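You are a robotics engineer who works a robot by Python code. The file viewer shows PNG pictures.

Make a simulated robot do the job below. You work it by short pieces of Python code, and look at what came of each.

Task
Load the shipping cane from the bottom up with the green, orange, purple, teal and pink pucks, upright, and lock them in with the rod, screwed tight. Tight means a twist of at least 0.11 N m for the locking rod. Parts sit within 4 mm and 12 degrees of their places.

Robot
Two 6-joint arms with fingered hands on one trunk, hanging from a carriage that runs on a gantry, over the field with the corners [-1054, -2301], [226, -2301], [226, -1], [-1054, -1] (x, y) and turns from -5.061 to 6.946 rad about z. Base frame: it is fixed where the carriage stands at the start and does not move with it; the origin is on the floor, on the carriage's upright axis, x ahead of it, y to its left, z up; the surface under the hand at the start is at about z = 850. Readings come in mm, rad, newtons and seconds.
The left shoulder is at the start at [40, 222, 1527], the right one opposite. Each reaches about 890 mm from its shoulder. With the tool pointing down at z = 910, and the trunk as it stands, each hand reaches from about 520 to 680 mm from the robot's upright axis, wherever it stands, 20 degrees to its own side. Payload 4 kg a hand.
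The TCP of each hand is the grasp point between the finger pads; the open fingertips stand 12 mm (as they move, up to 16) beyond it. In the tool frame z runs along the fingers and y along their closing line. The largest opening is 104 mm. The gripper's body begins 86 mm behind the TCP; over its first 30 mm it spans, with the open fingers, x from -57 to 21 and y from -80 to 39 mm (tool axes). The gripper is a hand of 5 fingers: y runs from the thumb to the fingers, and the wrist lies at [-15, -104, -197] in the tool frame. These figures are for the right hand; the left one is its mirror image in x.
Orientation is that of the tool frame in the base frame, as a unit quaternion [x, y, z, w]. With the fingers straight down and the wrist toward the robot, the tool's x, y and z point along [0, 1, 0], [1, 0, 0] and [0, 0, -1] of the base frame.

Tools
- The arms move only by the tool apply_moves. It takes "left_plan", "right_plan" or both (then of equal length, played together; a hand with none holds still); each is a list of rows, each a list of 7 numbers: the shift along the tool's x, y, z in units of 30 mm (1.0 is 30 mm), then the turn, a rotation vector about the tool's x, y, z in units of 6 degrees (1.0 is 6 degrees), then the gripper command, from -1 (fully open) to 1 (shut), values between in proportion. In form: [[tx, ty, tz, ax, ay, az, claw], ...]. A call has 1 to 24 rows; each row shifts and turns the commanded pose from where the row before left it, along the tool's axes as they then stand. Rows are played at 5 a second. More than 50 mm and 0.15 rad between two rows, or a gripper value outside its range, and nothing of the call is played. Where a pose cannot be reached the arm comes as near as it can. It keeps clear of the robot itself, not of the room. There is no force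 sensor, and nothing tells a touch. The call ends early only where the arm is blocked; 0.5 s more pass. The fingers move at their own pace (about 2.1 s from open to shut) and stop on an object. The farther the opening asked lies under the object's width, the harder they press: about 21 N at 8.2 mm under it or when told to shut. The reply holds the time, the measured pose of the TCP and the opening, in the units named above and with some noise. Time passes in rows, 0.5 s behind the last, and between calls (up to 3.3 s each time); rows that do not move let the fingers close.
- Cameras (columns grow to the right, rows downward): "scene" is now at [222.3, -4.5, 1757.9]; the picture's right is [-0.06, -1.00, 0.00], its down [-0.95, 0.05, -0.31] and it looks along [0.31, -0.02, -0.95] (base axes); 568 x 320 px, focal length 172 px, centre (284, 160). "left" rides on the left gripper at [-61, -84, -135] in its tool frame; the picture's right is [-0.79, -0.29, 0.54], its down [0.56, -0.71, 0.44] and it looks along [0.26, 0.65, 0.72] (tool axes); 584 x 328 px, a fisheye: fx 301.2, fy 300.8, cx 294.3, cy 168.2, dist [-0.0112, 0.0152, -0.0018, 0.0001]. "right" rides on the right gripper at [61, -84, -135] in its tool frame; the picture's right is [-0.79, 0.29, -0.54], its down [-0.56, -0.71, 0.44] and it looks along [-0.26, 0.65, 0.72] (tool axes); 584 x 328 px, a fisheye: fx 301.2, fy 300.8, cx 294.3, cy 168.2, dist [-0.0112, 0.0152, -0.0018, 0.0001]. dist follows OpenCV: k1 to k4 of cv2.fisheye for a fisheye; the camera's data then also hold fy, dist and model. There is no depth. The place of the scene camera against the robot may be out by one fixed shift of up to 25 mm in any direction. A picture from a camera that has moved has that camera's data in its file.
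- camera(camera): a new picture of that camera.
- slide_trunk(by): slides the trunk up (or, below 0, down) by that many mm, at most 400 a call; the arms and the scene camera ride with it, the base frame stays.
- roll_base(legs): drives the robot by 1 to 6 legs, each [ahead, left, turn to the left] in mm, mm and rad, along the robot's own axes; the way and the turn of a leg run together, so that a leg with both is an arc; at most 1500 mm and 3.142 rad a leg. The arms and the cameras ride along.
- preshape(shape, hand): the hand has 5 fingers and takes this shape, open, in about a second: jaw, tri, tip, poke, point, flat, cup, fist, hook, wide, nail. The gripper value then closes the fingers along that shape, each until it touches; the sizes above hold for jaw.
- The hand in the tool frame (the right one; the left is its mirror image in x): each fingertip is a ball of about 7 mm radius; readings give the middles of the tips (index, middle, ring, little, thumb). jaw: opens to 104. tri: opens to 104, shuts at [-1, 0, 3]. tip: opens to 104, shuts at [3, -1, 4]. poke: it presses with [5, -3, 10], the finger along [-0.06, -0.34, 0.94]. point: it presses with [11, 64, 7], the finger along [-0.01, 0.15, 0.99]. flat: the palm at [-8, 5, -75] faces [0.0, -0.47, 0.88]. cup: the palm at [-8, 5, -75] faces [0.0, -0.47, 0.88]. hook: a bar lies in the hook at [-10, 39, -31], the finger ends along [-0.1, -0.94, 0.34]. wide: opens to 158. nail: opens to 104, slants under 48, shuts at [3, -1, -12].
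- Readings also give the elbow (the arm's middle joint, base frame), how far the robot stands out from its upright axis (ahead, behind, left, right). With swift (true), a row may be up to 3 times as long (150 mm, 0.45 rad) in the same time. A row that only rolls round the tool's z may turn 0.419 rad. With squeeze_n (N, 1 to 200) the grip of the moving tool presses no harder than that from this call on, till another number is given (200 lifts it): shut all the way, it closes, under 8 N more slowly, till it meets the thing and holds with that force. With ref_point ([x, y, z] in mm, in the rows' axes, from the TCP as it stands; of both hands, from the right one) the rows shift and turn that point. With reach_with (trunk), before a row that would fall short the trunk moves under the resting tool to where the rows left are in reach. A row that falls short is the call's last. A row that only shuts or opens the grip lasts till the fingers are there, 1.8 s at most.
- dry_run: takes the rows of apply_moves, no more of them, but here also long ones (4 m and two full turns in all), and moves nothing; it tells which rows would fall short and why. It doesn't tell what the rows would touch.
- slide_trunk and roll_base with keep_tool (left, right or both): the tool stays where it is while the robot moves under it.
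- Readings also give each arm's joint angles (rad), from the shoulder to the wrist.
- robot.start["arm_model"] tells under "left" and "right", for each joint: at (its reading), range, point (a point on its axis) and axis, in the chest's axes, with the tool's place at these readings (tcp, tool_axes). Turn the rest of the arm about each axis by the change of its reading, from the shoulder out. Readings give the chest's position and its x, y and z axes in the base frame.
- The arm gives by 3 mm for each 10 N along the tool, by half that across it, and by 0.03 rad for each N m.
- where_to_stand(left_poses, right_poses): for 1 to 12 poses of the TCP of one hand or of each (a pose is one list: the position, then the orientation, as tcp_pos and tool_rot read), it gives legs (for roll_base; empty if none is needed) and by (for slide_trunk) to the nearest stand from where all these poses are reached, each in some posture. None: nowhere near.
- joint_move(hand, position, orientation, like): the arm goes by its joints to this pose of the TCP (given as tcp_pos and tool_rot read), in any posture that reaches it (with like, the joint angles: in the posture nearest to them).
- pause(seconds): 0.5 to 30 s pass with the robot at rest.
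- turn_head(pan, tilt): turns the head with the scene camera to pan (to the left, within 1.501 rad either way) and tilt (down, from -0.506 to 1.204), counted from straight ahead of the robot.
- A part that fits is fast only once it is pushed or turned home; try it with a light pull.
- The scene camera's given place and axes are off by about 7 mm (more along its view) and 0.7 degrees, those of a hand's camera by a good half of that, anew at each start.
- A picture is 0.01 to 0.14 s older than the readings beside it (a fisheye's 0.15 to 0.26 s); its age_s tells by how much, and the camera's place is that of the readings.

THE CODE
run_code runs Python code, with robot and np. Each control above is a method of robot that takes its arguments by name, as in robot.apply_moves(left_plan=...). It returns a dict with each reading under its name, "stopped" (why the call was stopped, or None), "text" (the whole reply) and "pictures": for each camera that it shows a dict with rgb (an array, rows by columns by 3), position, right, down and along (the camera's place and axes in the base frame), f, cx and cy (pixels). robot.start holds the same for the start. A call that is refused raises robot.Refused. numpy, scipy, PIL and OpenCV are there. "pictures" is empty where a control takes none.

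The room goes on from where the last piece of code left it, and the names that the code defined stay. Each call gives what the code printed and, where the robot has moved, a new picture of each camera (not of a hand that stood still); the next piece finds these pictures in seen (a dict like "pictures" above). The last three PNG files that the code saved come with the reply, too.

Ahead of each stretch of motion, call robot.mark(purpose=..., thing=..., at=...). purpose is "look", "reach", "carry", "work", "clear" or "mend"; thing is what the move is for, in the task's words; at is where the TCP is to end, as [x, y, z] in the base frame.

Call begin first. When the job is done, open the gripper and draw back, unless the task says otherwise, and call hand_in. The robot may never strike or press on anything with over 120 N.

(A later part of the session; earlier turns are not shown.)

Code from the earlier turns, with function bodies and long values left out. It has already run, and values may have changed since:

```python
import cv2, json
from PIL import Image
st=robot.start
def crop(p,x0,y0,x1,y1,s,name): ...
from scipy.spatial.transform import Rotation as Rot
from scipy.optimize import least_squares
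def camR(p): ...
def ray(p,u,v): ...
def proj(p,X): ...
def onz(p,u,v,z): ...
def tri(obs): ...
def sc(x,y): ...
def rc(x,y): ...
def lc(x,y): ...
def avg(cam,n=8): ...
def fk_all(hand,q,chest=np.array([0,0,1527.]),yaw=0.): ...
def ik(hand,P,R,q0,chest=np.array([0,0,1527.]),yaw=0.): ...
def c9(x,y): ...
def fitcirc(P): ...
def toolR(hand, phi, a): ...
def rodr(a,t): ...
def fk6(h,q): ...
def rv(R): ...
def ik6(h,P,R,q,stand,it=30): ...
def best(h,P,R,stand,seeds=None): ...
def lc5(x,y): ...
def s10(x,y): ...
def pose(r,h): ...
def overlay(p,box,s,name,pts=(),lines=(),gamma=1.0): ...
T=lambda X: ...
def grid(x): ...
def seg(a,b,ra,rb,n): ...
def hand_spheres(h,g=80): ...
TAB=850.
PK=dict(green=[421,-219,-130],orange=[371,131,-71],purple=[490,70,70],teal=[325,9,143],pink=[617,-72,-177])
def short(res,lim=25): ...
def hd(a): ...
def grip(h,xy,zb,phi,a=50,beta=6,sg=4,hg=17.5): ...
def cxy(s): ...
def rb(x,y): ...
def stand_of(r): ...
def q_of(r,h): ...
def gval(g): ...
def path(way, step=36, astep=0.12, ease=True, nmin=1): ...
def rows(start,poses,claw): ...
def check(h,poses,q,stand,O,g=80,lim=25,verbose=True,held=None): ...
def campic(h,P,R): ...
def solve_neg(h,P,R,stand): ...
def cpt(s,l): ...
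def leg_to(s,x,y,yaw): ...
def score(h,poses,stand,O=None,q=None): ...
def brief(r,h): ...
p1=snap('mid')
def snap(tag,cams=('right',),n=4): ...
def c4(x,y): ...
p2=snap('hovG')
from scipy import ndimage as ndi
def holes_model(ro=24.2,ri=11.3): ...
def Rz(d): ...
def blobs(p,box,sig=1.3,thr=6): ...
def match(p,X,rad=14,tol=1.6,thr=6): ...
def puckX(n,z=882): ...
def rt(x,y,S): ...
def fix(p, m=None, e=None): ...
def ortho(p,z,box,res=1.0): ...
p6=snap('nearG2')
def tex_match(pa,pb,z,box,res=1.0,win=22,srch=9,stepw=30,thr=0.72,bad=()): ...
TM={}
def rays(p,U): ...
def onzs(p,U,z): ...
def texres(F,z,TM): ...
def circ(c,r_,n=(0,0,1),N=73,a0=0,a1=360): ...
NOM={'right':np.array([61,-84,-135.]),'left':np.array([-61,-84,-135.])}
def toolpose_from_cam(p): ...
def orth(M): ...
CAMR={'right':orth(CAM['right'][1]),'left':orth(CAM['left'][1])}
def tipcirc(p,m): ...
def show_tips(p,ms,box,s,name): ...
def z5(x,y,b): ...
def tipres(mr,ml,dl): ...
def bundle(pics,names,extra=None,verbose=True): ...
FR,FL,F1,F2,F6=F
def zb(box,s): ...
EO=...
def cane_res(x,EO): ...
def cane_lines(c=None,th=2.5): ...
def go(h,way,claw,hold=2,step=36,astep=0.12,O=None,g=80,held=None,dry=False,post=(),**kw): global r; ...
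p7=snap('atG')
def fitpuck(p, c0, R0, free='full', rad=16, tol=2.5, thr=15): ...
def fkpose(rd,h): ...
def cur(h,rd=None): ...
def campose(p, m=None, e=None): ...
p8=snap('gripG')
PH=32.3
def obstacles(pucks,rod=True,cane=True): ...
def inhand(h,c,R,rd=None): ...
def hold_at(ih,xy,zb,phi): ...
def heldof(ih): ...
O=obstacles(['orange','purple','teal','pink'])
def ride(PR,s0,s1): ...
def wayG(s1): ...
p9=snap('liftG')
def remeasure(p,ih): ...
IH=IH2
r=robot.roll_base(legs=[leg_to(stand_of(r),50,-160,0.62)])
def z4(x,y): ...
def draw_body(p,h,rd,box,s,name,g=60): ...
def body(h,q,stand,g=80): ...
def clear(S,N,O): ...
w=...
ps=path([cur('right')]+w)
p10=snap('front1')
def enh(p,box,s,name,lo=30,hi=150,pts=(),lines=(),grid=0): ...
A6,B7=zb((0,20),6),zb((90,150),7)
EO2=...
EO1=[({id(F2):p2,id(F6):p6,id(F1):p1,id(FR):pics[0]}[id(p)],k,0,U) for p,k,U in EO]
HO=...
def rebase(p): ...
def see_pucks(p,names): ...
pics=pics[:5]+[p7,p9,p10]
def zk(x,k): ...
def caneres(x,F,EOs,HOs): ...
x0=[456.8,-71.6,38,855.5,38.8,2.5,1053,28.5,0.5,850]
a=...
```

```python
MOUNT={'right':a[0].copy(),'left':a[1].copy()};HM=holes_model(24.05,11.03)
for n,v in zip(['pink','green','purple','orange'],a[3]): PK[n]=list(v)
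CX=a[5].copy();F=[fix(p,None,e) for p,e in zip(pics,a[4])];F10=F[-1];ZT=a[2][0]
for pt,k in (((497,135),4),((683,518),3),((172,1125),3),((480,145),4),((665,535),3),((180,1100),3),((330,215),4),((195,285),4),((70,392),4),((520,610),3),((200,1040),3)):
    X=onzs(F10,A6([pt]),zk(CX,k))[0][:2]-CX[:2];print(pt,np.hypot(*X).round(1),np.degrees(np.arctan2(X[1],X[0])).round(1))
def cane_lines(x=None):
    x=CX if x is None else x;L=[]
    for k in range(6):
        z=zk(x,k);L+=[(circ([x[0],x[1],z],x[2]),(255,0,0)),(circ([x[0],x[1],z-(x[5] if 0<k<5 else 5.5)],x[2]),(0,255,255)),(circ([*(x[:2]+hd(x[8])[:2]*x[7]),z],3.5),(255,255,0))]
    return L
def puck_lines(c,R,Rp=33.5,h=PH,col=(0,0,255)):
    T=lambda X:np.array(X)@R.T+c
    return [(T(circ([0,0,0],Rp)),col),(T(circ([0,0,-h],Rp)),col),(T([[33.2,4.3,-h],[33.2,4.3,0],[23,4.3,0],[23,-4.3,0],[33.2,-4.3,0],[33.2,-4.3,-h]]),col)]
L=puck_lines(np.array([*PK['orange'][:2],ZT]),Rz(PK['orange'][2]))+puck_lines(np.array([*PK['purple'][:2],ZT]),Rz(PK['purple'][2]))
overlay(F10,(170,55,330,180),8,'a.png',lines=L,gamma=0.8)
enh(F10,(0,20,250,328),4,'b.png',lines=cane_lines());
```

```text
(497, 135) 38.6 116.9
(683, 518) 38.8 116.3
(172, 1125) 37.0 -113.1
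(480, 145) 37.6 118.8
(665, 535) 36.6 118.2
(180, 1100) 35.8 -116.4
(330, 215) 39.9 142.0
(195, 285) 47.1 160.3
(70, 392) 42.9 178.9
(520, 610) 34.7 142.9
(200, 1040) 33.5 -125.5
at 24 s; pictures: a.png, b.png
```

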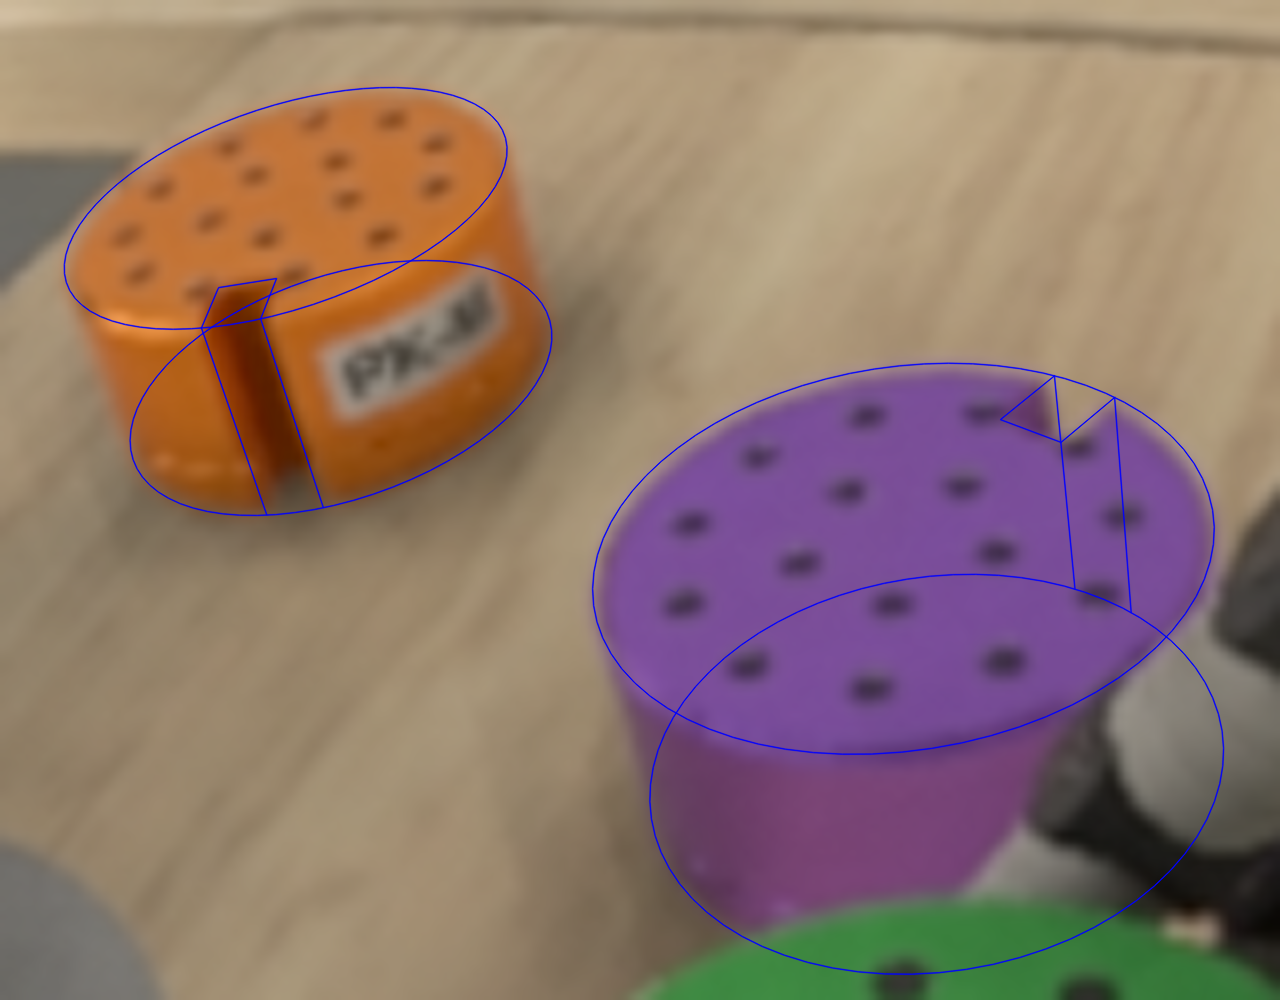

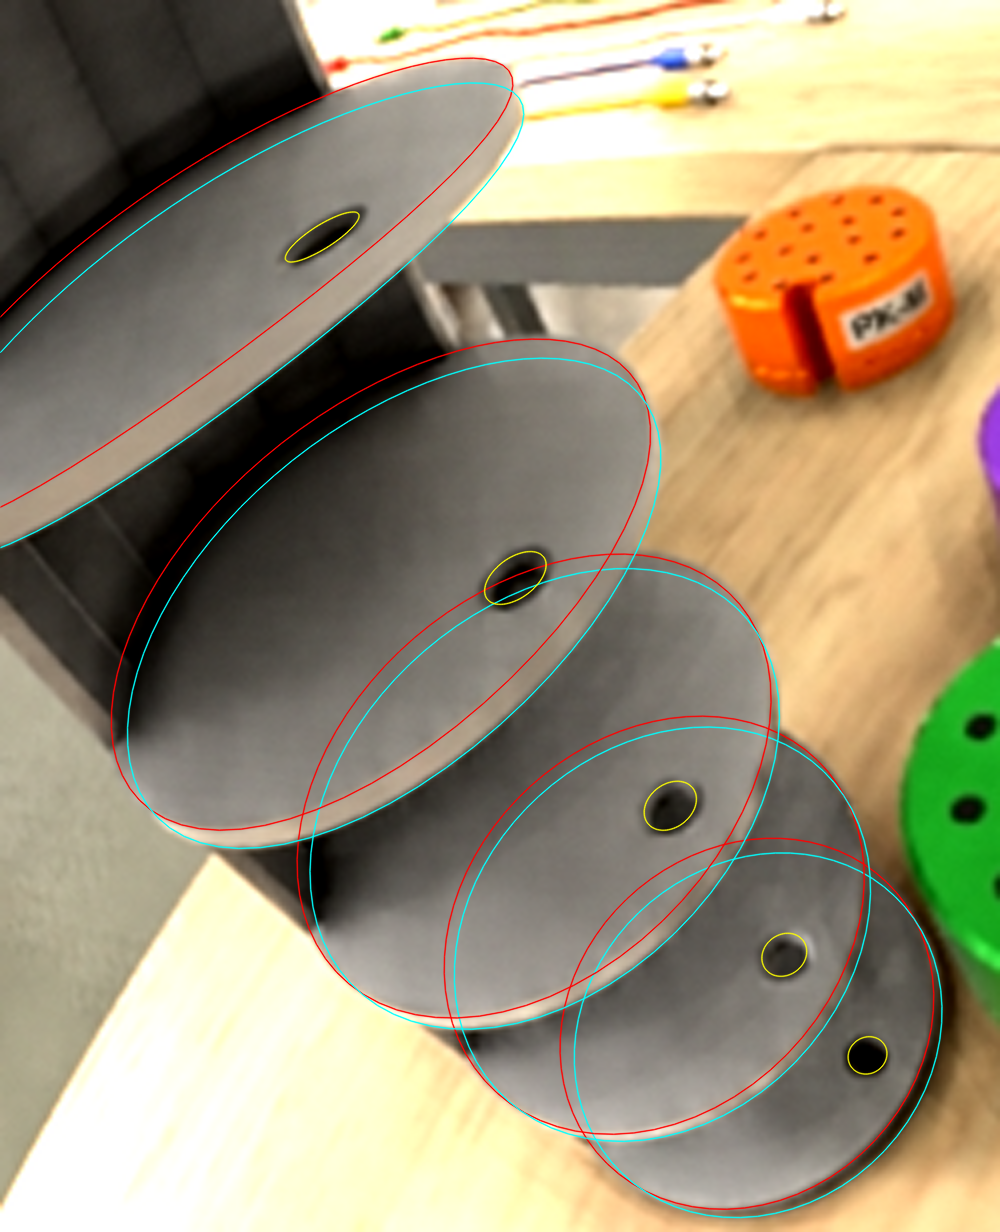

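```python
PH=32.9;CANE=[CX[0],CX[1],2.2];ZS=[zk(CX,k) for k in range(5)];print(ZS,ZT)
def toolcam(h):
    p=dict(st['pictures'][h]);p['cam']=h;p['position']=NOM[h].copy();p['right'],p['down'],p['along']=CAMR[h].T;return fix(p)
def holes_px(p,ih,rad=10):
    tc=toolcam(p['cam']);tc['rgbf']=p['rgbf'];tc['rgb']=p['rgb'];X=(HM+[0,0,PH])@ih[1].T+ih[0]
    U=proj(tc,X);box=(max(0,int(U[:,0].min()-rad)),max(0,int(U[:,1].min()-rad)),min(584,int(U[:,0].max()+rad)),min(328,int(U[:,1].max()+rad)))
    m=dict(match(tc,X,rad=rad,tol=1.5,thr=10));im=p['rgbf'].max(2);out={}
    for i,u in m.items():   # keep holes with a clean surround
        t=np.linspace(0,6.283,16,endpoint=False);ring=ndi.map_coordinates(im,[u[1]+6*np.sin(t),u[0]+7*np.cos(t)],order=1)
        if ring.min()>0.72*np.median(ring): out[i]=u
    return out
def ref_inhand(p,guess,zb=None):
    # puck flat at a known height
    h=p['cam'];rebase(p);P,R=p['tool'];tc=toolcam(h);H=holes_px(p,guess);I=list(H);U=np.array([H[i] for i in I])
    Rp=R@guess[1];c=P+R@guess[0];yaw=np.degrees(np.arctan2(Rp[1,0],Rp[0,0]))
    mk=lambda x:(R.T@(x[:3]-P),R.T@Rz(x[3]))
    s=least_squares(lambda x:(proj(tc,(HM[I]+[0,0,PH])@mk(x)[1].T+mk(x)[0])-U).ravel(),[*c,yaw])
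    print('flat fit',len(I),s.x.round(2),'rms',np.sqrt(np.mean(s.fun**2)).round(2));return mk(s.x),H,s.x
def diff_inhand(p,ref):
    ih,H0=ref[:2];h=p['cam'];tc=toolcam(h);H=holes_px(p,ih);I=[i for i in H if i in H0];dU=np.array([H[i]-H0[i] for i in I])
    X=lambda a:(HM[I]+[0,0,PH])@a[1].T+a[0];U0=proj(tc,X(ih))
    def mk(x):
        Rn=ih[1]@Rot.from_rotvec(np.radians(x[3:])).as_matrix();mid=ih[0]+ih[1]@([0,0,16]+x[:3]);return mid-Rn@[0,0,16],Rn
    s=least_squares(lambda x:np.r_[(proj(tc,X(mk(x)))-U0-dU).ravel()/0.06,x[:3]/1.0,x[3:]/2],np.zeros(6))
    print('in-hand change (puck axes)',len(I),s.x.round(2),'px',np.abs(dU).max().round(2),'rms',np.sqrt(np.mean(s.fun**2)).round(2));return mk(s.x)
REF=ref_inhand(p8,IH)
diff_inhand(p9,REF);IH=diff_inhand(p10,REF)
def puck_now(p,ih,e=None):
    P,R=p['tool']
    if e is not None:
        cam=P+R@NOM[p['cam']];dR=Rot.from_rotvec(e[3:]/1000).as_matrix();P=cam+e[:3]+dR@(P-cam);R=dR@R
    c=P+R@ih[0];Rp=R@ih[1];d=c[:2]-CANE[:2]
    print('puck bottom',c.round(2),'s,l',round(d@hd(CANE[2])[:2],2),round(d@hd(CANE[2]+90)[:2],2),'yaw',np.degrees(np.arctan2(Rp[1,0],Rp[0,0])).round(2),'tilt',np.degrees(Rp[:2,2]).round(2));return c,Rp
puck_now(p10,IH);puck_now(p10,IH,a[4][-1]);print(r['right_fingertips'])
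```

```text
[np.float64(855.1871937377731), np.float64(894.2881519972773), np.float64(933.3891102567814), np.float64(972.4900685162854), np.float64(1011.5910267757896)] 882.8158338197737
flat fit 14 [ 417.25 -215.53  850.4  -131.43] rms 0.08
in-hand change (puck axes) 14 [ 0.32 -0.1  -0.    0.34  0.34  0.02] px 0.92 rms 1.33
in-hand change (puck axes) 14 [-0.04  0.12  0.   -0.3   1.34 -0.84] px 1.49 rms 2.06
puck bottom [530.13 -38.44 879.76] s,l 73.59 31.31 yaw -0.19 tilt [0.88 0.93]
puck bottom [530.23 -37.86 879.14] s,l 73.71 31.88 yaw -0.35 tilt [0.96 0.91]
[[9.7, 35.4, 4.5], [-10.3, 35.0, 4.1], [-26.9, -5.4, -65.4], [-44.0, -7.2, -70.7], [0.1, -37.6, 2.5]]
at 24 s; pictures: none, as the robot has not moved
```

```python
O=obstacles(['orange','purple','teal','pink'])
tg=hold_at(IH,cpt(62,43),ZS[0]+1.8+0.6,CANE[2])
go('right',[hold_at(IH,cpt(66,40),870,CANE[2]),tg],1.0,step=12,O=O,g=60,held=heldof(IH))
p11=rebase(snap('pre1'));IH=diff_inhand(p11,REF);puck_now(p11,IH)
enh(fix(p11),(40,100,380,328),4,'a.png',lo=20,hi=180,lines=cane_lines());
```

```text
4 rows; joint margin 0.29 err 0.0 q [ 0.46  0.13  1.04  1.   -1.69 -0.82] {'table': (7.6, 'PUCK', 3), 'purple': (21.1, 'index', 3), 'pink': (8.2, 'little', 3), 'cane': (4.0, 'PUCK', 3)}
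stopped None t 25.8 err [1.7 1.2 0.7] [-0.5 -1.1 -5.1] P [523.4 -25.7 876.6] gap 55.0 q [ 0.466  0.127  1.045  1.002 -1.686 -0.813]
in-hand change (puck axes) 14 [-0.09  0.2  -0.09 -0.24  1.36 -0.86] px 1.47 rms 2.03
puck bottom [519.66 -25.9  858.3 ] s,l 63.61 44.24 yaw 1.91 tilt [-0.02  0.02]
at 26 s; pictures: scene, right, a.png
```

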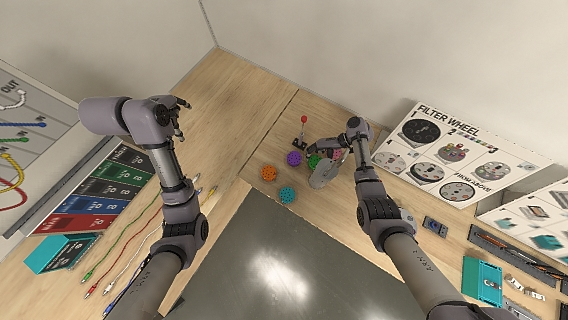

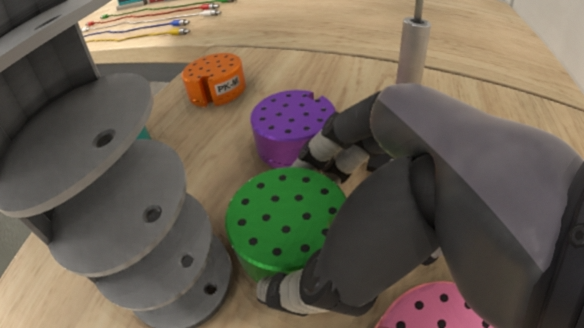

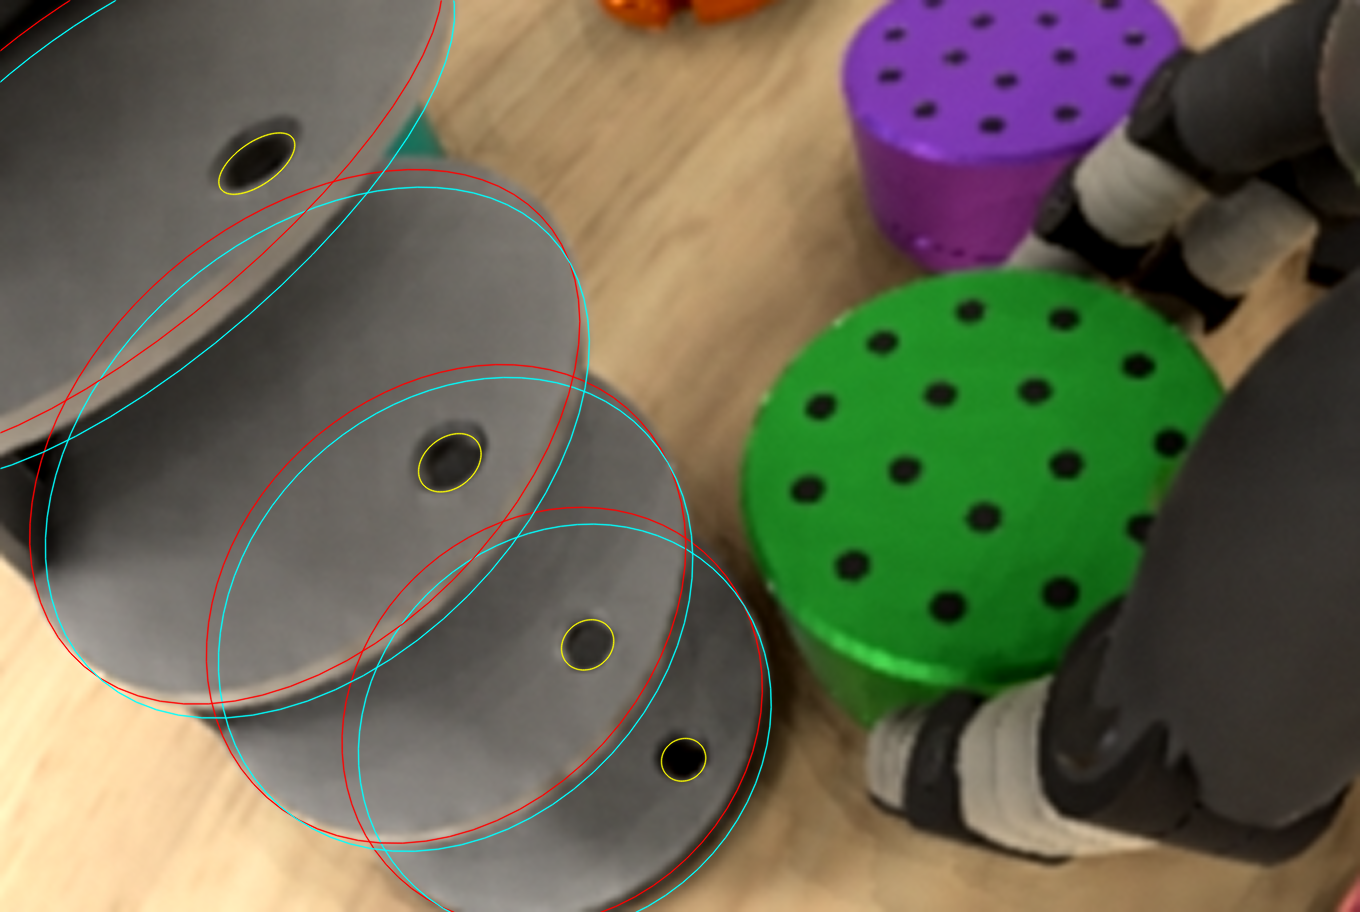

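```python
def locate(p,names,extra=None,sp=0.7,sr=2.5):
    p['obs']={}
    for n in names:
        U=proj(fix(p),[PK[n][0],PK[n][1],ZT])[0]
        if -10<U[0]<594 and -10<U[1]<345:
            m=match(fix(p),puckX(n,ZT),rad=6,tol=0.8,thr=10)
            if len(m)>=4: p['obs'][n]=m
    def f(e):
        q=fix(p,None,e);res=[e[:3]/sp,e[3:]/sr]
        for n,ms in p['obs'].items():
            d=(proj(q,puckX(n,ZT)[[i for i,u in ms]])-np.array([u for i,u in ms])).ravel()/0.25;res.append(d/(1+(d/1.5)**2)**0.25)
        if extra: res.append(extra(q))
        return np.concatenate(res)
    s=least_squares(f,np.zeros(6));print('locate',{k:len(v) for k,v in p['obs'].items()},s.x.round(2),'rms',np.sqrt(np.mean(s.fun**2)).round(2));return s.x
def visible(p,X,x=None,blockers=()):
    x=CX if x is None else x;c=p['position'];ok=np.ones(len(X),bool);D=c-X
    for k in range(6):
        for z in (zk(x,k),zk(x,k)-(x[5] if 0<k<5 else 5.5)):
            t=(z-X[:,2])/D[:,2];Q=X+D*t[:,None];ok&=~((t>1e-3)&(t<1)&(np.hypot(Q[:,0]-x[0],Q[:,1]-x[1])<x[2]+1.5)&(np.abs(z-X[:,2])>6))
    for t in np.arange(0,90,1.5):
        Q=X+D/np.linalg.norm(D,axis=1)[:,None]*t;d=Q[:,:2]-x[:2];rr=np.hypot(*d.T);an=np.abs((np.degrees(np.arctan2(d[:,1],d[:,0]))-x[8]+180)%360-180)
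        ok&=~((rr>33)&(rr<41)&(an>108)&(Q[:,2]<x[6]))
    return ok
def cane_edges(p,x=None,srch=2.0,minr=4,skip=None):
    x=CX if x is None else x;g=p['rgbf'];out=[]
    for k in range(6):
        for an in np.arange(-110,111,7.):
            n=hd(an+x[8]);near=(p['position'][:2]-x[:2]-n[:2]*x[2])@n[:2]
            if abs(near)<12: continue
            above=p['position'][2]>zk(x,k)
            b=(near>0)==above
            if k==0 and b: continue
            z=zk(x,k)-(b*(x[5] if k<5 else 5.5));X=np.r_[x[:2]+n[:2]*x[2],z]
            if not visible(p,X[None],x)[0]: continue
            u,u2=proj(p,[X,X+np.array([-n[1],n[0],0])*.5]);t=(u2-u)/np.linalg.norm(u2-u);nn=np.array([t[1],-t[0]])
            if not(6<u[0]<578 and 6<u[1]<322): continue
            ss=np.arange(-srch-1,srch+1.01,0.25);Q=u+ss[:,None,None]*nn+np.array([-1.5,0,1.5])[None,:,None]*t
            pr=np.stack([ndi.map_coordinates(g[...,c],[Q[...,1],Q[...,0]],order=1).mean(1) for c in range(3)],1)
            sat=(pr.max(1)-pr.min(1))/pr.max(1)
            if sat.min()>0.3 or sat.max()>0.55: continue
            dr=np.abs(ndi.gaussian_filter1d(pr.mean(1),2,order=1))*4;i=dr[4:-4].argmax()+4
            if dr[i]<minr or i in(4,len(ss)-5): continue
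            di=.5*(dr[i-1]-dr[i+1])/(dr[i-1]-2*dr[i]+dr[i+1]);out.append((k,b,an,X,u+(ss[i]+di*.25)*nn,nn))
    return out
def edge_res(q,ed,sig=0.6):
    d=((proj(q,np.array([e[3] for e in ed]))-np.array([e[4] for e in ed]))*np.array([e[5] for e in ed])).sum(1)/sig;return d/(1+(d/1.0)**2)**0.3
e=locate(p11,['purple','orange','pink']);puck_now(p11,IH,e)
ed=cane_edges(fix(p11,None,e));print(len(ed),np.round(edge_res(fix(p11,None,e),ed),1))
e2=locate(p11,[],extra=lambda q:edge_res(q,ed));puck_now(p11,IH,e2)
e3=locate(p11,['purple','orange','pink'],extra=lambda q:edge_res(q,ed));puck_now(p11,IH,e3)
im=enh(fix(p11,None,e3),(0,40,260,328),4,'a.png',lo=20,hi=180,lines=cane_lines())
for x in ed: cv2.circle(im,tuple(((x[4]-[0,40]+.5)*4).astype(int)),3,(0,255,0),-1)
Image.fromarray(im).save('a.png')
```

```text
locate {'purple': 16, 'orange': 16} [ 0.31 -0.51 -0.19 -1.35 -0.92  1.03] rms 0.44
puck bottom [520.03 -26.67 857.96] s,l 63.95 43.45 yaw 1.96 tilt [-0.07  0.1 ]
65 [ 0.3  0.9 -1.  -1.4  0.3 -0.1 -0.3 -0.6 -0.7 -0.9 -1.  -0.9 -1.1 -1.1 -1.1 -1.5 -0.1  0.6  0.7  0.8  1.1 -1.3 -0.1 -0.5 -0.3 -0.7 -0.8 -0.9 -1.
 -1.2 -1.2 -1.2 -1.2 -1.1 -1.1 -1.   1.4 -1.1  0.6  1.5  0.4 -0.6 -0.9 -0.9 -1.1 -1.1 -1.3 -1.4 -1.4 -1.5 -1.4 -1.4 -1.3 -1.2 -1.3 -1.1 -1.2 -0.6
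  1.4  1.3  1.4  1.4  1.4  1.4  1.4]
locate {} [-0.15 -0.27 -0.72 -3.1  -3.7   0.44] rms 0.56
puck bottom [520.07 -26.7  857.16] s,l 63.98 43.43 yaw 1.93 tilt [-0.23  0.2 ]
locate {'purple': 16, 'orange': 16} [ 0.32 -0.47 -0.77  0.79 -1.15  1.87] rms 0.59
puck bottom [520.01 -26.33 857.54] s,l 63.94 43.8 yaw 2.01 tilt [-0.08 -0.03]
at 26 s; pictures: a.png
```

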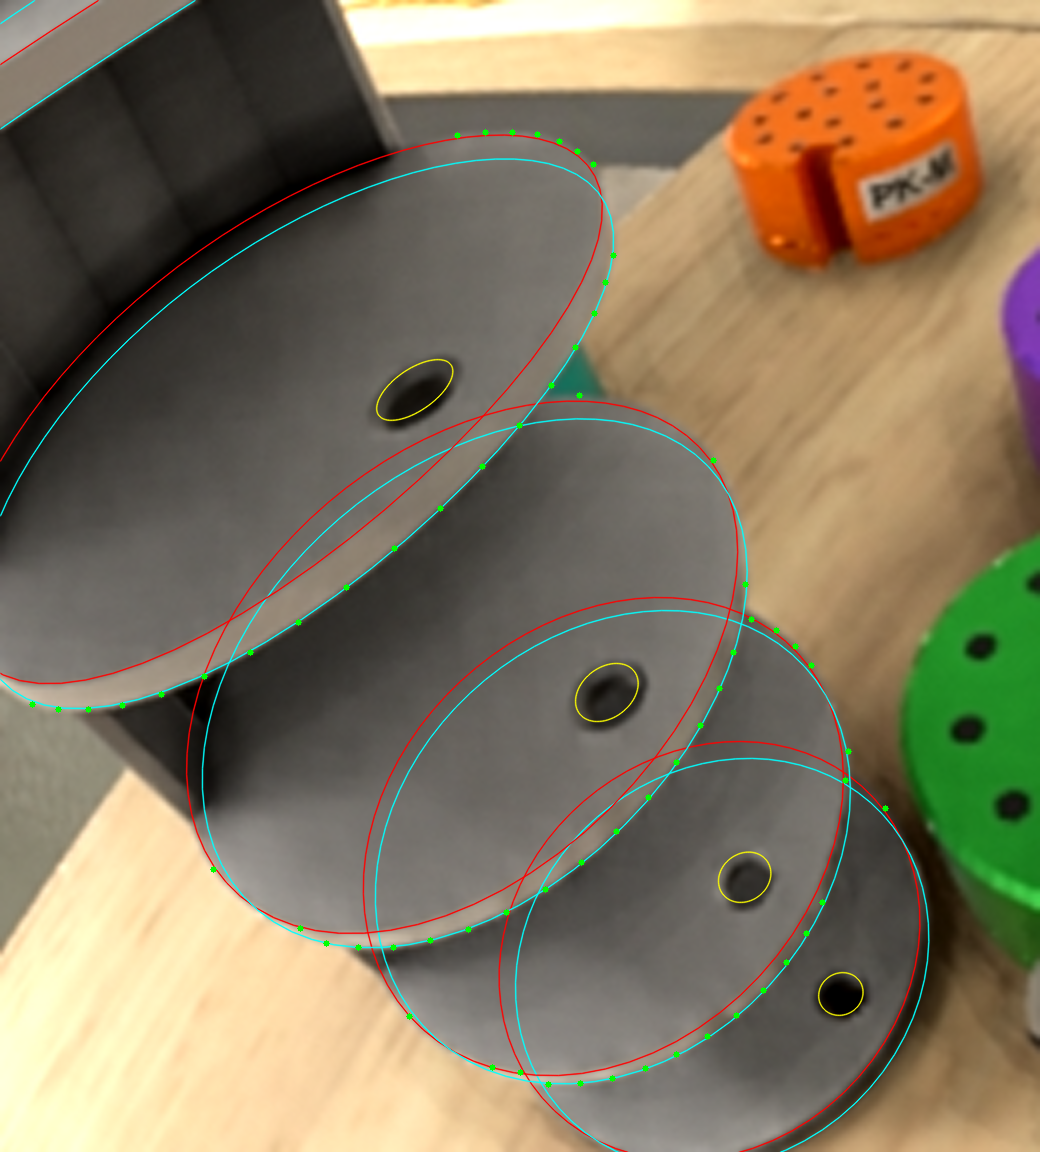

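```python
def assess(tag,h,ref,names):
    p=rebase(snap(tag,(h,)));ih=diff_inhand(p,ref);puck_now(p,ih)
    e=locate(p,names);ed=cane_edges(fix(p,None,e))
    e2=locate(p,[],extra=lambda q:edge_res(q,ed));puck_now(p,ih,e2)
    e3=locate(p,names,extra=lambda q:edge_res(q,ed));puck_now(p,ih,e3)
    return p,ih,e3
go('right',[hold_at(IH,cpt(57,37),857.5,CANE[2]),hold_at(IH,cpt(42,22),857.5,CANE[2])],1.0,step=7,O=O,g=60)
p12,IH,e=assess('in1a','right',REF,['purple','orange'])
enh(fix(p12,None,e),(60,80,380,328),4,'a.png',lo=20,hi=180);
```

```text
6 rows; joint margin 0.29 err 0.0 q [ 0.35  0.15  1.21  1.04 -1.72 -0.77] {'table': (10.1, 'middle', 2), 'purple': (22.1, 'index', 0), 'pink': (6.2, 'little', 2), 'cane': (2.6, 'thumb', 5)}
stopped None t 27.5 err [ 1.8 -0.8  0.1] [ 0.5 -3.1  4.1] P [504.3 -49.4 876.1] gap 54.7 q [ 0.358  0.155  1.206  1.037 -1.719 -0.773]
in-hand change (puck axes) 11 [-0.57  1.29 -1.33  0.48  1.98 -0.94] px 1.79 rms 3.3
puck bottom [499.85 -48.23 856.33] s,l 42.96 22.69 yaw 2.37 tilt [ 0.52 -0.68]
locate {'purple': 15, 'orange': 12} [ 0.03 -0.57 -0.86 -2.34 -1.18  0.36] rms 0.57
locate {} [-0.17 -0.01 -1.84 -3.71 -1.26  0.14] rms 0.59
puck bottom [499.87 -48.85 854.12] s,l 42.95 22.07 yaw 2.37 tilt [ 0.44 -0.47]
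locate {'purple': 15, 'orange': 12} [ 0.01 -0.3  -1.79  0.31 -1.34  1.34] rms 0.65
puck bottom [499.97 -48.54 854.5 ] s,l 43.06 22.37 yaw 2.44 tilt [ 0.44 -0.7 ]
at 28 s; pictures: scene, right, a.png
```

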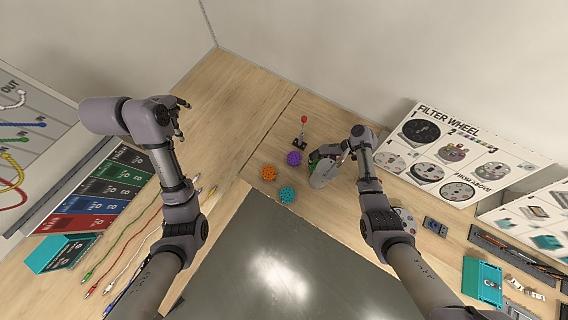

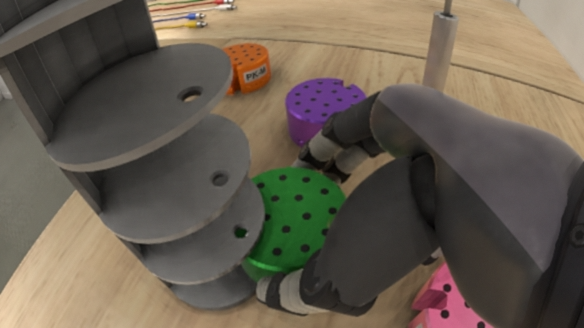

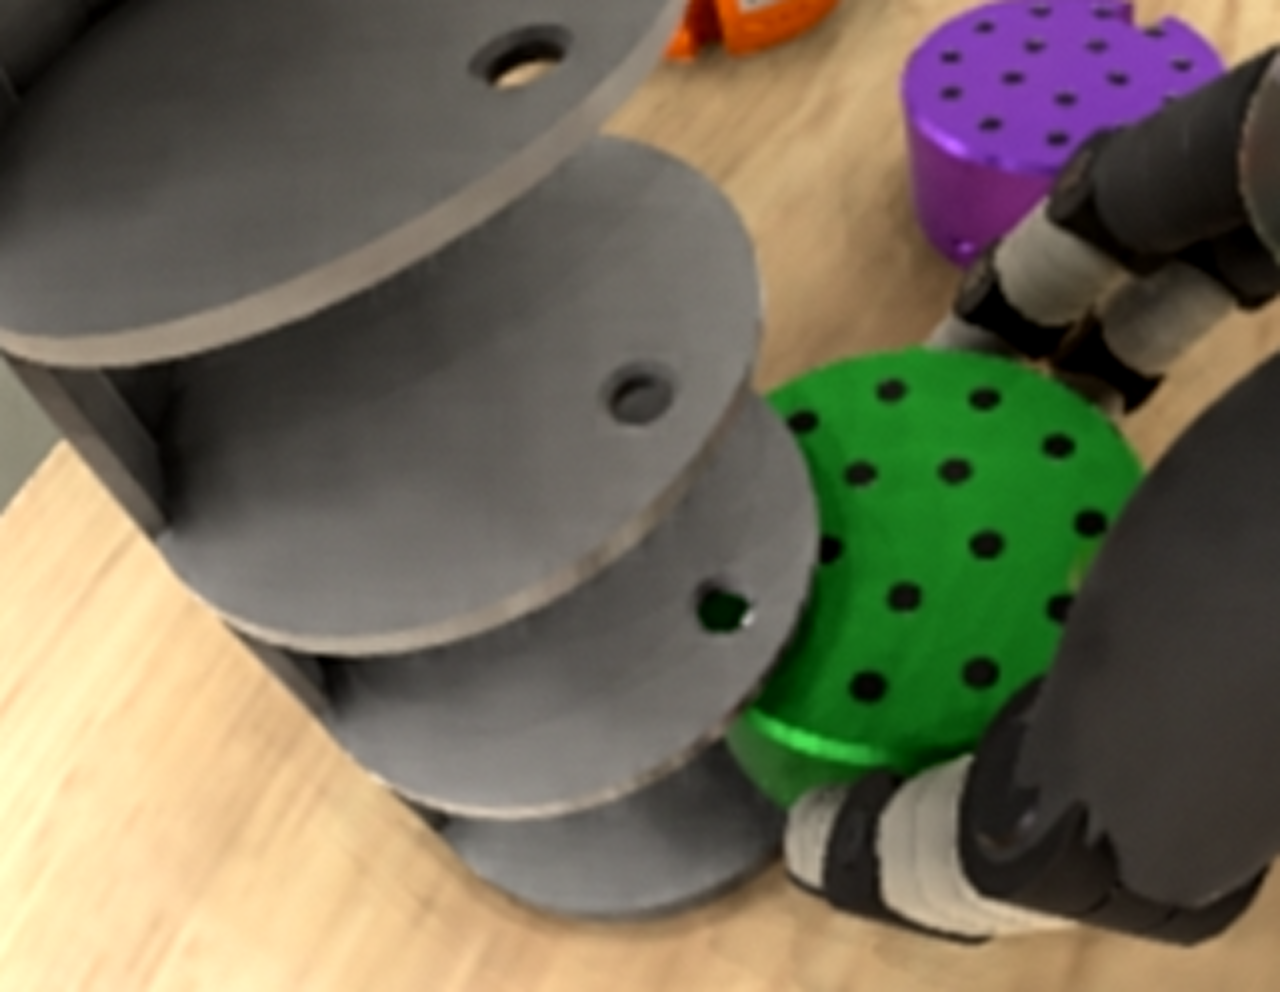

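```python
def diff_inhand(p,ref):
    ih,H0=ref[:2];h=p['cam'];tc=toolcam(h);H=holes_px(p,ih);I=[i for i in H if i in H0]
    X=lambda a:(HM[I]+[0,0,PH])@a[1].T+a[0]
    def mk(x):
        Rn=ih[1]@Rot.from_rotvec(np.radians(x[3:])).as_matrix();mid=ih[0]+ih[1]@([0,0,16]+x[:3]);return mid-Rn@[0,0,16],Rn
    while True:
        dU=np.array([H[i]-H0[i] for i in I]);U0=proj(tc,X(ih))
        s=least_squares(lambda x:np.r_[(proj(tc,X(mk(x)))-U0-dU).ravel()/0.06,x[:3]/0.6,x[3:]/1.5],np.zeros(6),loss='soft_l1')
        d=np.linalg.norm(s.fun[:-6].reshape(-1,2),axis=1)
        if d.max()>2.8 and len(I)>4: I.pop(int(d.argmax()))
        else: break
    print('in-hand change (puck axes)',len(I),s.x.round(2),'px',np.abs(dU).max().round(2),'rms',np.sqrt(np.mean(s.fun**2)).round(2));return mk(s.x)
diff_inhand(p10,REF);diff_inhand(p12,REF);IH=diff_inhand(p11,REF);puck_now(p12,IH,e)
go('right',[hold_at(IH,cpt(20,8),857.7,CANE[2])],1.0,step=7)
p13=rebase(snap('in1b'))
e=locate(p13,['purple']);ed=cane_edges(fix(p13,None,e));e=locate(p13,['purple'],extra=lambda q:edge_res(q,ed));puck_now(p13,IH,e)
enh(fix(p13,None,e),(60,60,380,328),4,'a.png',lo=20,hi=180,lines=cane_lines());
```

```text
in-hand change (puck axes) 9 [-0.01 -0.17  0.32 -0.62  1.49 -0.66] px 1.29 rms 0.8
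in-hand change (puck axes) 9 [-0.4   0.92 -0.89  0.31  1.57 -1.1 ] px 1.51 rms 1.17
in-hand change (puck axes) 9 [-0.05 -0.14  0.27 -0.6   1.54 -0.66] px 1.29 rms 0.78
puck bottom [500.67 -50.24 856.1 ] s,l 43.7 20.65 yaw 2.7 tilt [-0.06  0.36]
stopped None t 29.0 err [-0.5  0.5 -0.4] [ 0.1  3.9 -1.3] P [480.5 -62.7 875.3] gap 54.7 q [ 0.255  0.166  1.347  1.066 -1.721 -0.726]
locate {'purple': 12} [-0.05 -0.37 -0.22 -1.16 -0.58  0.84] rms 0.74
locate {'purple': 12} [-0.27  0.15 -1.36  1.57 -2.08  1.52] rms 0.64
puck bottom [476.64 -62.5  856.2 ] s,l 19.21 9.32 yaw 2.21 tilt [ 0.1 -0.1]
at 29 s; pictures: scene, right, a.png
```

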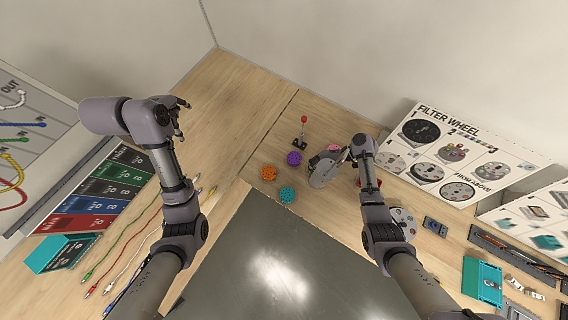

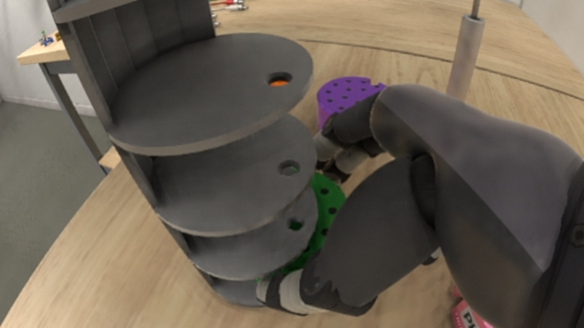

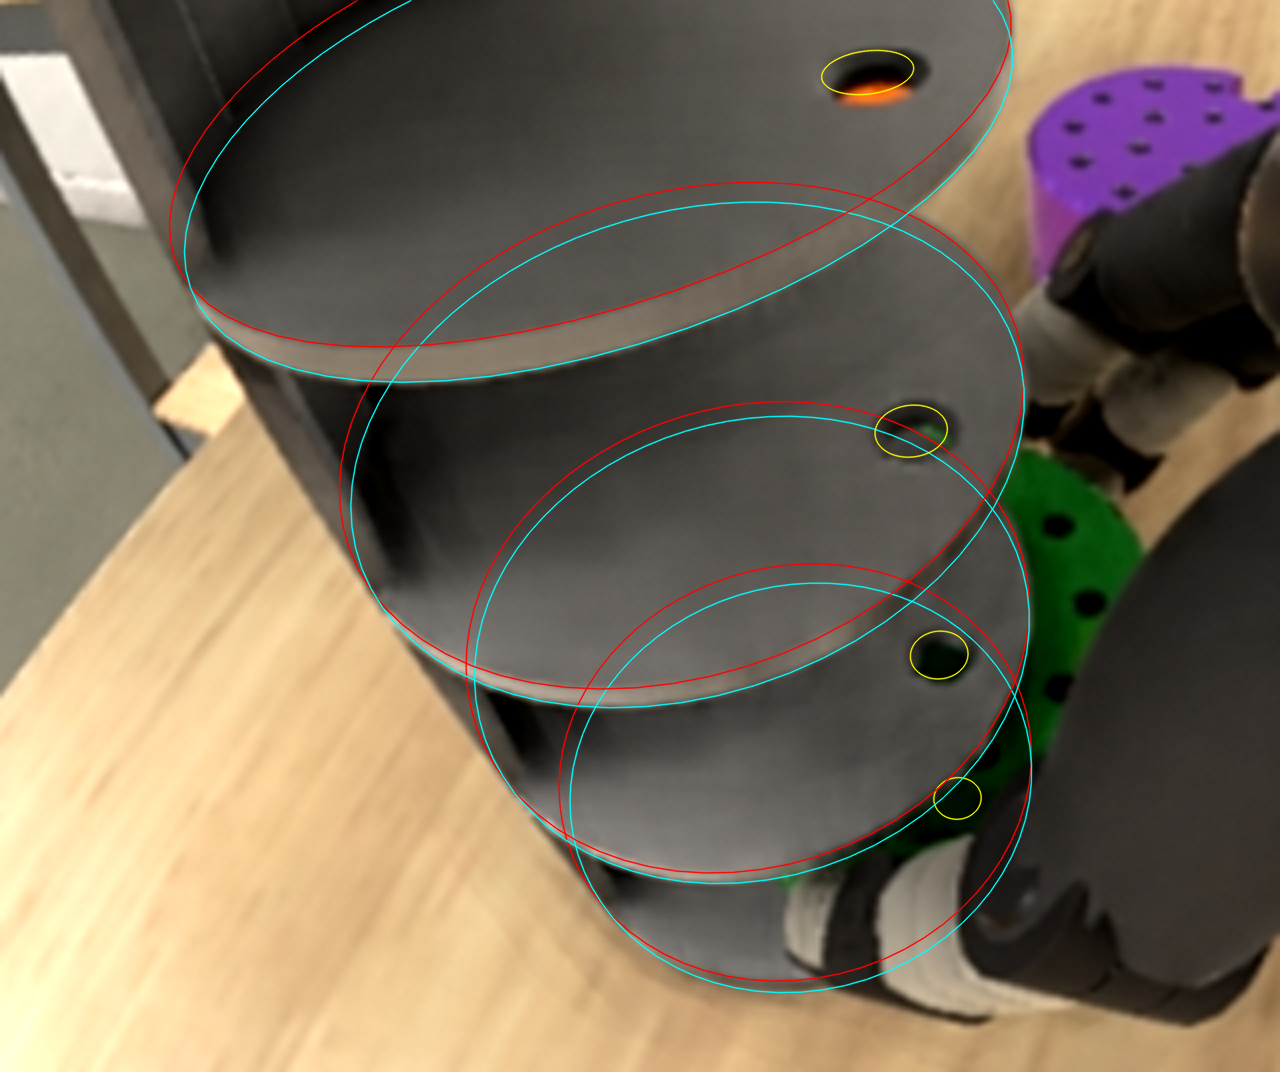

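```python
def nest(h,xy,zb,psi,g=42,a=50,hg=17.5,rho=39.3,tips=None):
    # hand pose whose index and thumb tips both touch the puck at xy from behind
    R=toolR(h,psi,a);sx=1 if h=='right' else -1
    ti,tt=(np.array([8.6*sx,g/2+7.1,4.2]),np.array([0,-g/2-7.1,3])) if tips is None else (np.array(tips[0]),np.array(tips[4]))
    A_,B_=R@ti,R@tt;m=(A_+B_)/2;d=(A_-B_)[:2];n=np.array([-d[1],d[0]])/np.linalg.norm(d)
    if n@hd(psi)[:2]>0: n=-n
    c=m[:2]+n*np.sqrt(rho**2-d@d/4)
    return np.r_[np.array(xy)-c,zb+hg-B_[2]],R
E13=e.copy();c,Rp=puck_now(p13,IH)
P,R=cur('right')
r=robot.apply_moves(right_plan=rows((P,R),[(P-[0,0,1.0],R)],1.0)+[[0,0,0,0,0,0,gval(76)]]);brief(r,'right');print(r['right_fingertips'])
robot.mark(purpose='work',thing='green puck',at=[488,-62,876])
psi=CANE[2]+12
Pn,Rn=nest('right',c[:2],ZS[0]+1.0,psi);Pn=Pn+hd(psi)*4
go('right',[(Pn,Rn)],gval(76),step=12,astep=0.08,O=obstacles(['orange','purple','teal','pink']),g=76,post=[gval(42)],hold=1)
p14=rebase(snap('back1'));print(r['right_fingertips'])
e=locate(p14,['purple','orange']);ed=cane_edges(fix(p14,None,e));e=locate(p14,['purple','orange'],extra=lambda q:edge_res(q,ed))
c,Rp=puck_now(p13,IH,E13)
enh(fix(p14,None,e),(130,130,370,328),5,'a.png',lo=10,hi=160,lines=puck_lines(np.r_[c[:2],ZS[0]+PH],Rp),pts=[(HM@Rp.T+np.r_[c[:2],ZS[0]+PH],(255,0,0))]);
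```

```text
puck bottom [476.71 -62.83 857.53] s,l 19.27 8.99 yaw 2.12 tilt [ 0.22 -0.01]
None t 30.6 right [481.2, -62.7, 874.5] [-0.03, 0.943, -0.003, -0.332] gap 76.2 q [0.253, 0.166, 0.0, 1.347, 1.066, -1.719, -0.728] stand [  48.9  -158.5  1407.6     0.62]
[[9.8, 44.5, 3.2], [-10.5, 45.1, 4.3], [-25.3, -6.9, -56.8], [-42.7, -9.2, -63.1], [-0.3, -47.2, 2.3]]
4 rows; joint margin 0.19 err 0.0 q [ 0.51  0.12  0.96  0.95 -1.82 -0.95] {'table': (9.2, 'middle', 0), 'pink': (6.0, 'little', 3), 'cane': (0.0, 'thumb', 0)}
stopped None t 33.4 err [-0.6 -1.1  0. ] [-1.5  0.2 -1. ] P [510.7 -51.5 876. ] gap 41.0 q [ 0.506  0.12   0.967  0.956 -1.824 -0.949]
[[8.2, 28.0, 3.8], [-9.8, 28.2, 3.9], [-26.1, -7.7, -54.8], [-41.3, -9.4, -62.4], [0.1, -29.2, 3.0]]
locate {'purple': 14, 'orange': 16} [ 0.66 -0.36 -0.21 -0.94 -0.97  0.87] rms 0.57
locate {'purple': 14, 'orange': 16} [ 0.75 -0.37 -0.83  1.28 -0.96  1.74] rms 0.64
puck bottom [476.64 -62.5  856.2 ] s,l 19.21 9.32 yaw 2.21 tilt [ 0.1 -0.1]
at 33 s; pictures: scene, right, a.png
```

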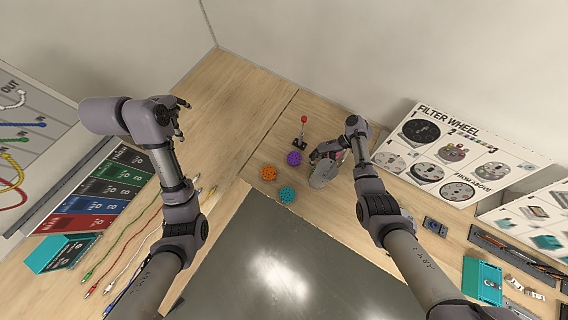

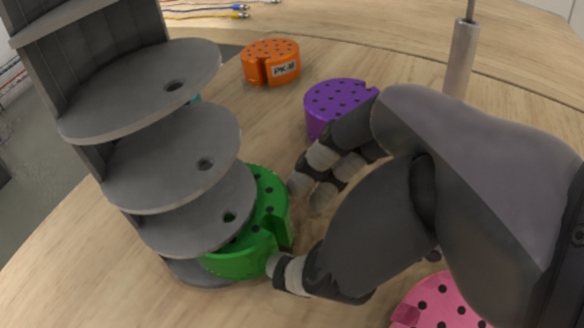

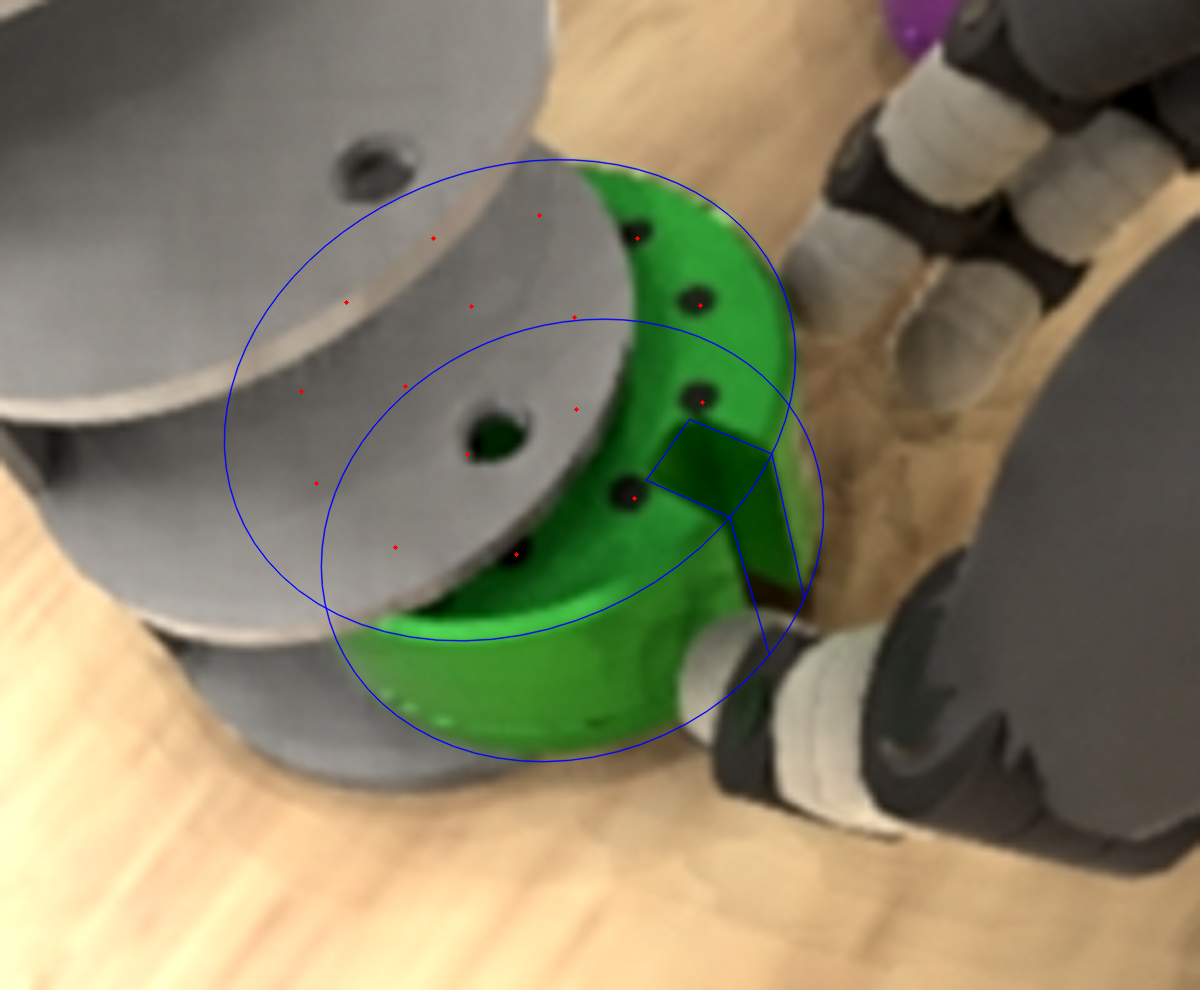

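```python
def flatfit(f,xy,zb,yaw,ids,verbose=True):
    X=lambda x:HM[ids]@Rz(x[2]).T+[x[0],x[1],zb+PH];U0=proj(f,X([*xy,yaw]))
    B=blobs(f,(int(U0[:,0].min()-10),int(U0[:,1].min()-10),int(U0[:,0].max()+10),min(328,int(U0[:,1].max()+10))),sig=2.2,thr=5)
    U=np.array([B[np.linalg.norm(B[:,:2]-u,axis=1).argmin(),:2] for u in U0])
    s=least_squares(lambda x:(proj(f,X(x))-U).ravel(),[*xy,yaw]);d=s.x[:2]-CANE[:2]
    print('puck',s.x.round(2),'s,l',round(d@hd(CANE[2])[:2],2),round(d@hd(CANE[2]+90)[:2],2),'rms',np.sqrt(np.mean(s.fun**2)).round(2));return s.x
pk=flatfit(fix(p14,None,e),c[:2],ZS[0],2.2,[0,1,10])
def toread(PR,e,h='right'):   # true pose -> pose in the readings
    return PR[0]-e[:3],PR[1]
tips=r['right_fingertips']
n0=toread(nest('right',pk[:2],ZS[0],psi,tips=tips),e);n1=toread(nest('right',cpt(2,0.8),ZS[0],psi,tips=tips),e)
print(cur('right')[0],n0[0],n1[0])
go('right',[n0,n1],gval(42),step=5)
p15=rebase(snap('push1'));print(r['right_fingertips'])
def locate2(p,names):
    e=locate(p,names);ed=cane_edges(fix(p,None,e));return locate(p,names,extra=lambda q:edge_res(q,ed))
e=locate2(p15,['purple','orange'])
def show_puck(p,e,xy,zb,yaw,box,s,name,lo=5,hi=130,extra=()):
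    L=puck_lines(np.r_[xy,zb+PH],Rz(yaw),Rp=33.3)+list(extra)
    f=fix(p,None,e);A=enh(f,box,s,name,lo=lo,hi=hi);B=enh(f,box,s,name,lo=lo,hi=hi,lines=L);Image.fromarray(np.hstack([A,B])).save(name)
show_puck(p15,e,cpt(2,0.8),ZS[0],pk[2],(190,160,310,300),7,'a.png')
```

```text
puck [475.87 -61.96   1.7 ] s,l 18.47 9.89 rms 0.23
[510.721 -51.509 876.001] [505.161 -50.149 875.755] [489.056 -59.866 875.755]
stopped None t 35.1 err [0.5 1.4 0.6] [-1.5 -0.7 -0.5] P [489.6 -58.5 876.4] gap 42.0 q [ 0.408  0.117  1.127  0.974 -1.85  -0.89 ]
[[8.2, 28.0, 3.8], [-9.8, 28.2, 3.9], [-25.4, -7.5, -55.1], [-41.3, -9.4, -62.4], [-0.3, -30.0, 2.8]]
locate {'purple': 7, 'orange': 12} [ 0.17 -0.37 -0.47 -1.58 -1.27  0.62] rms 0.51
locate {'purple': 7, 'orange': 12} [ 0.26 -0.55 -1.05  0.3  -0.86  0.88] rms 0.61
at 35 s; pictures: scene, right, a.png
```

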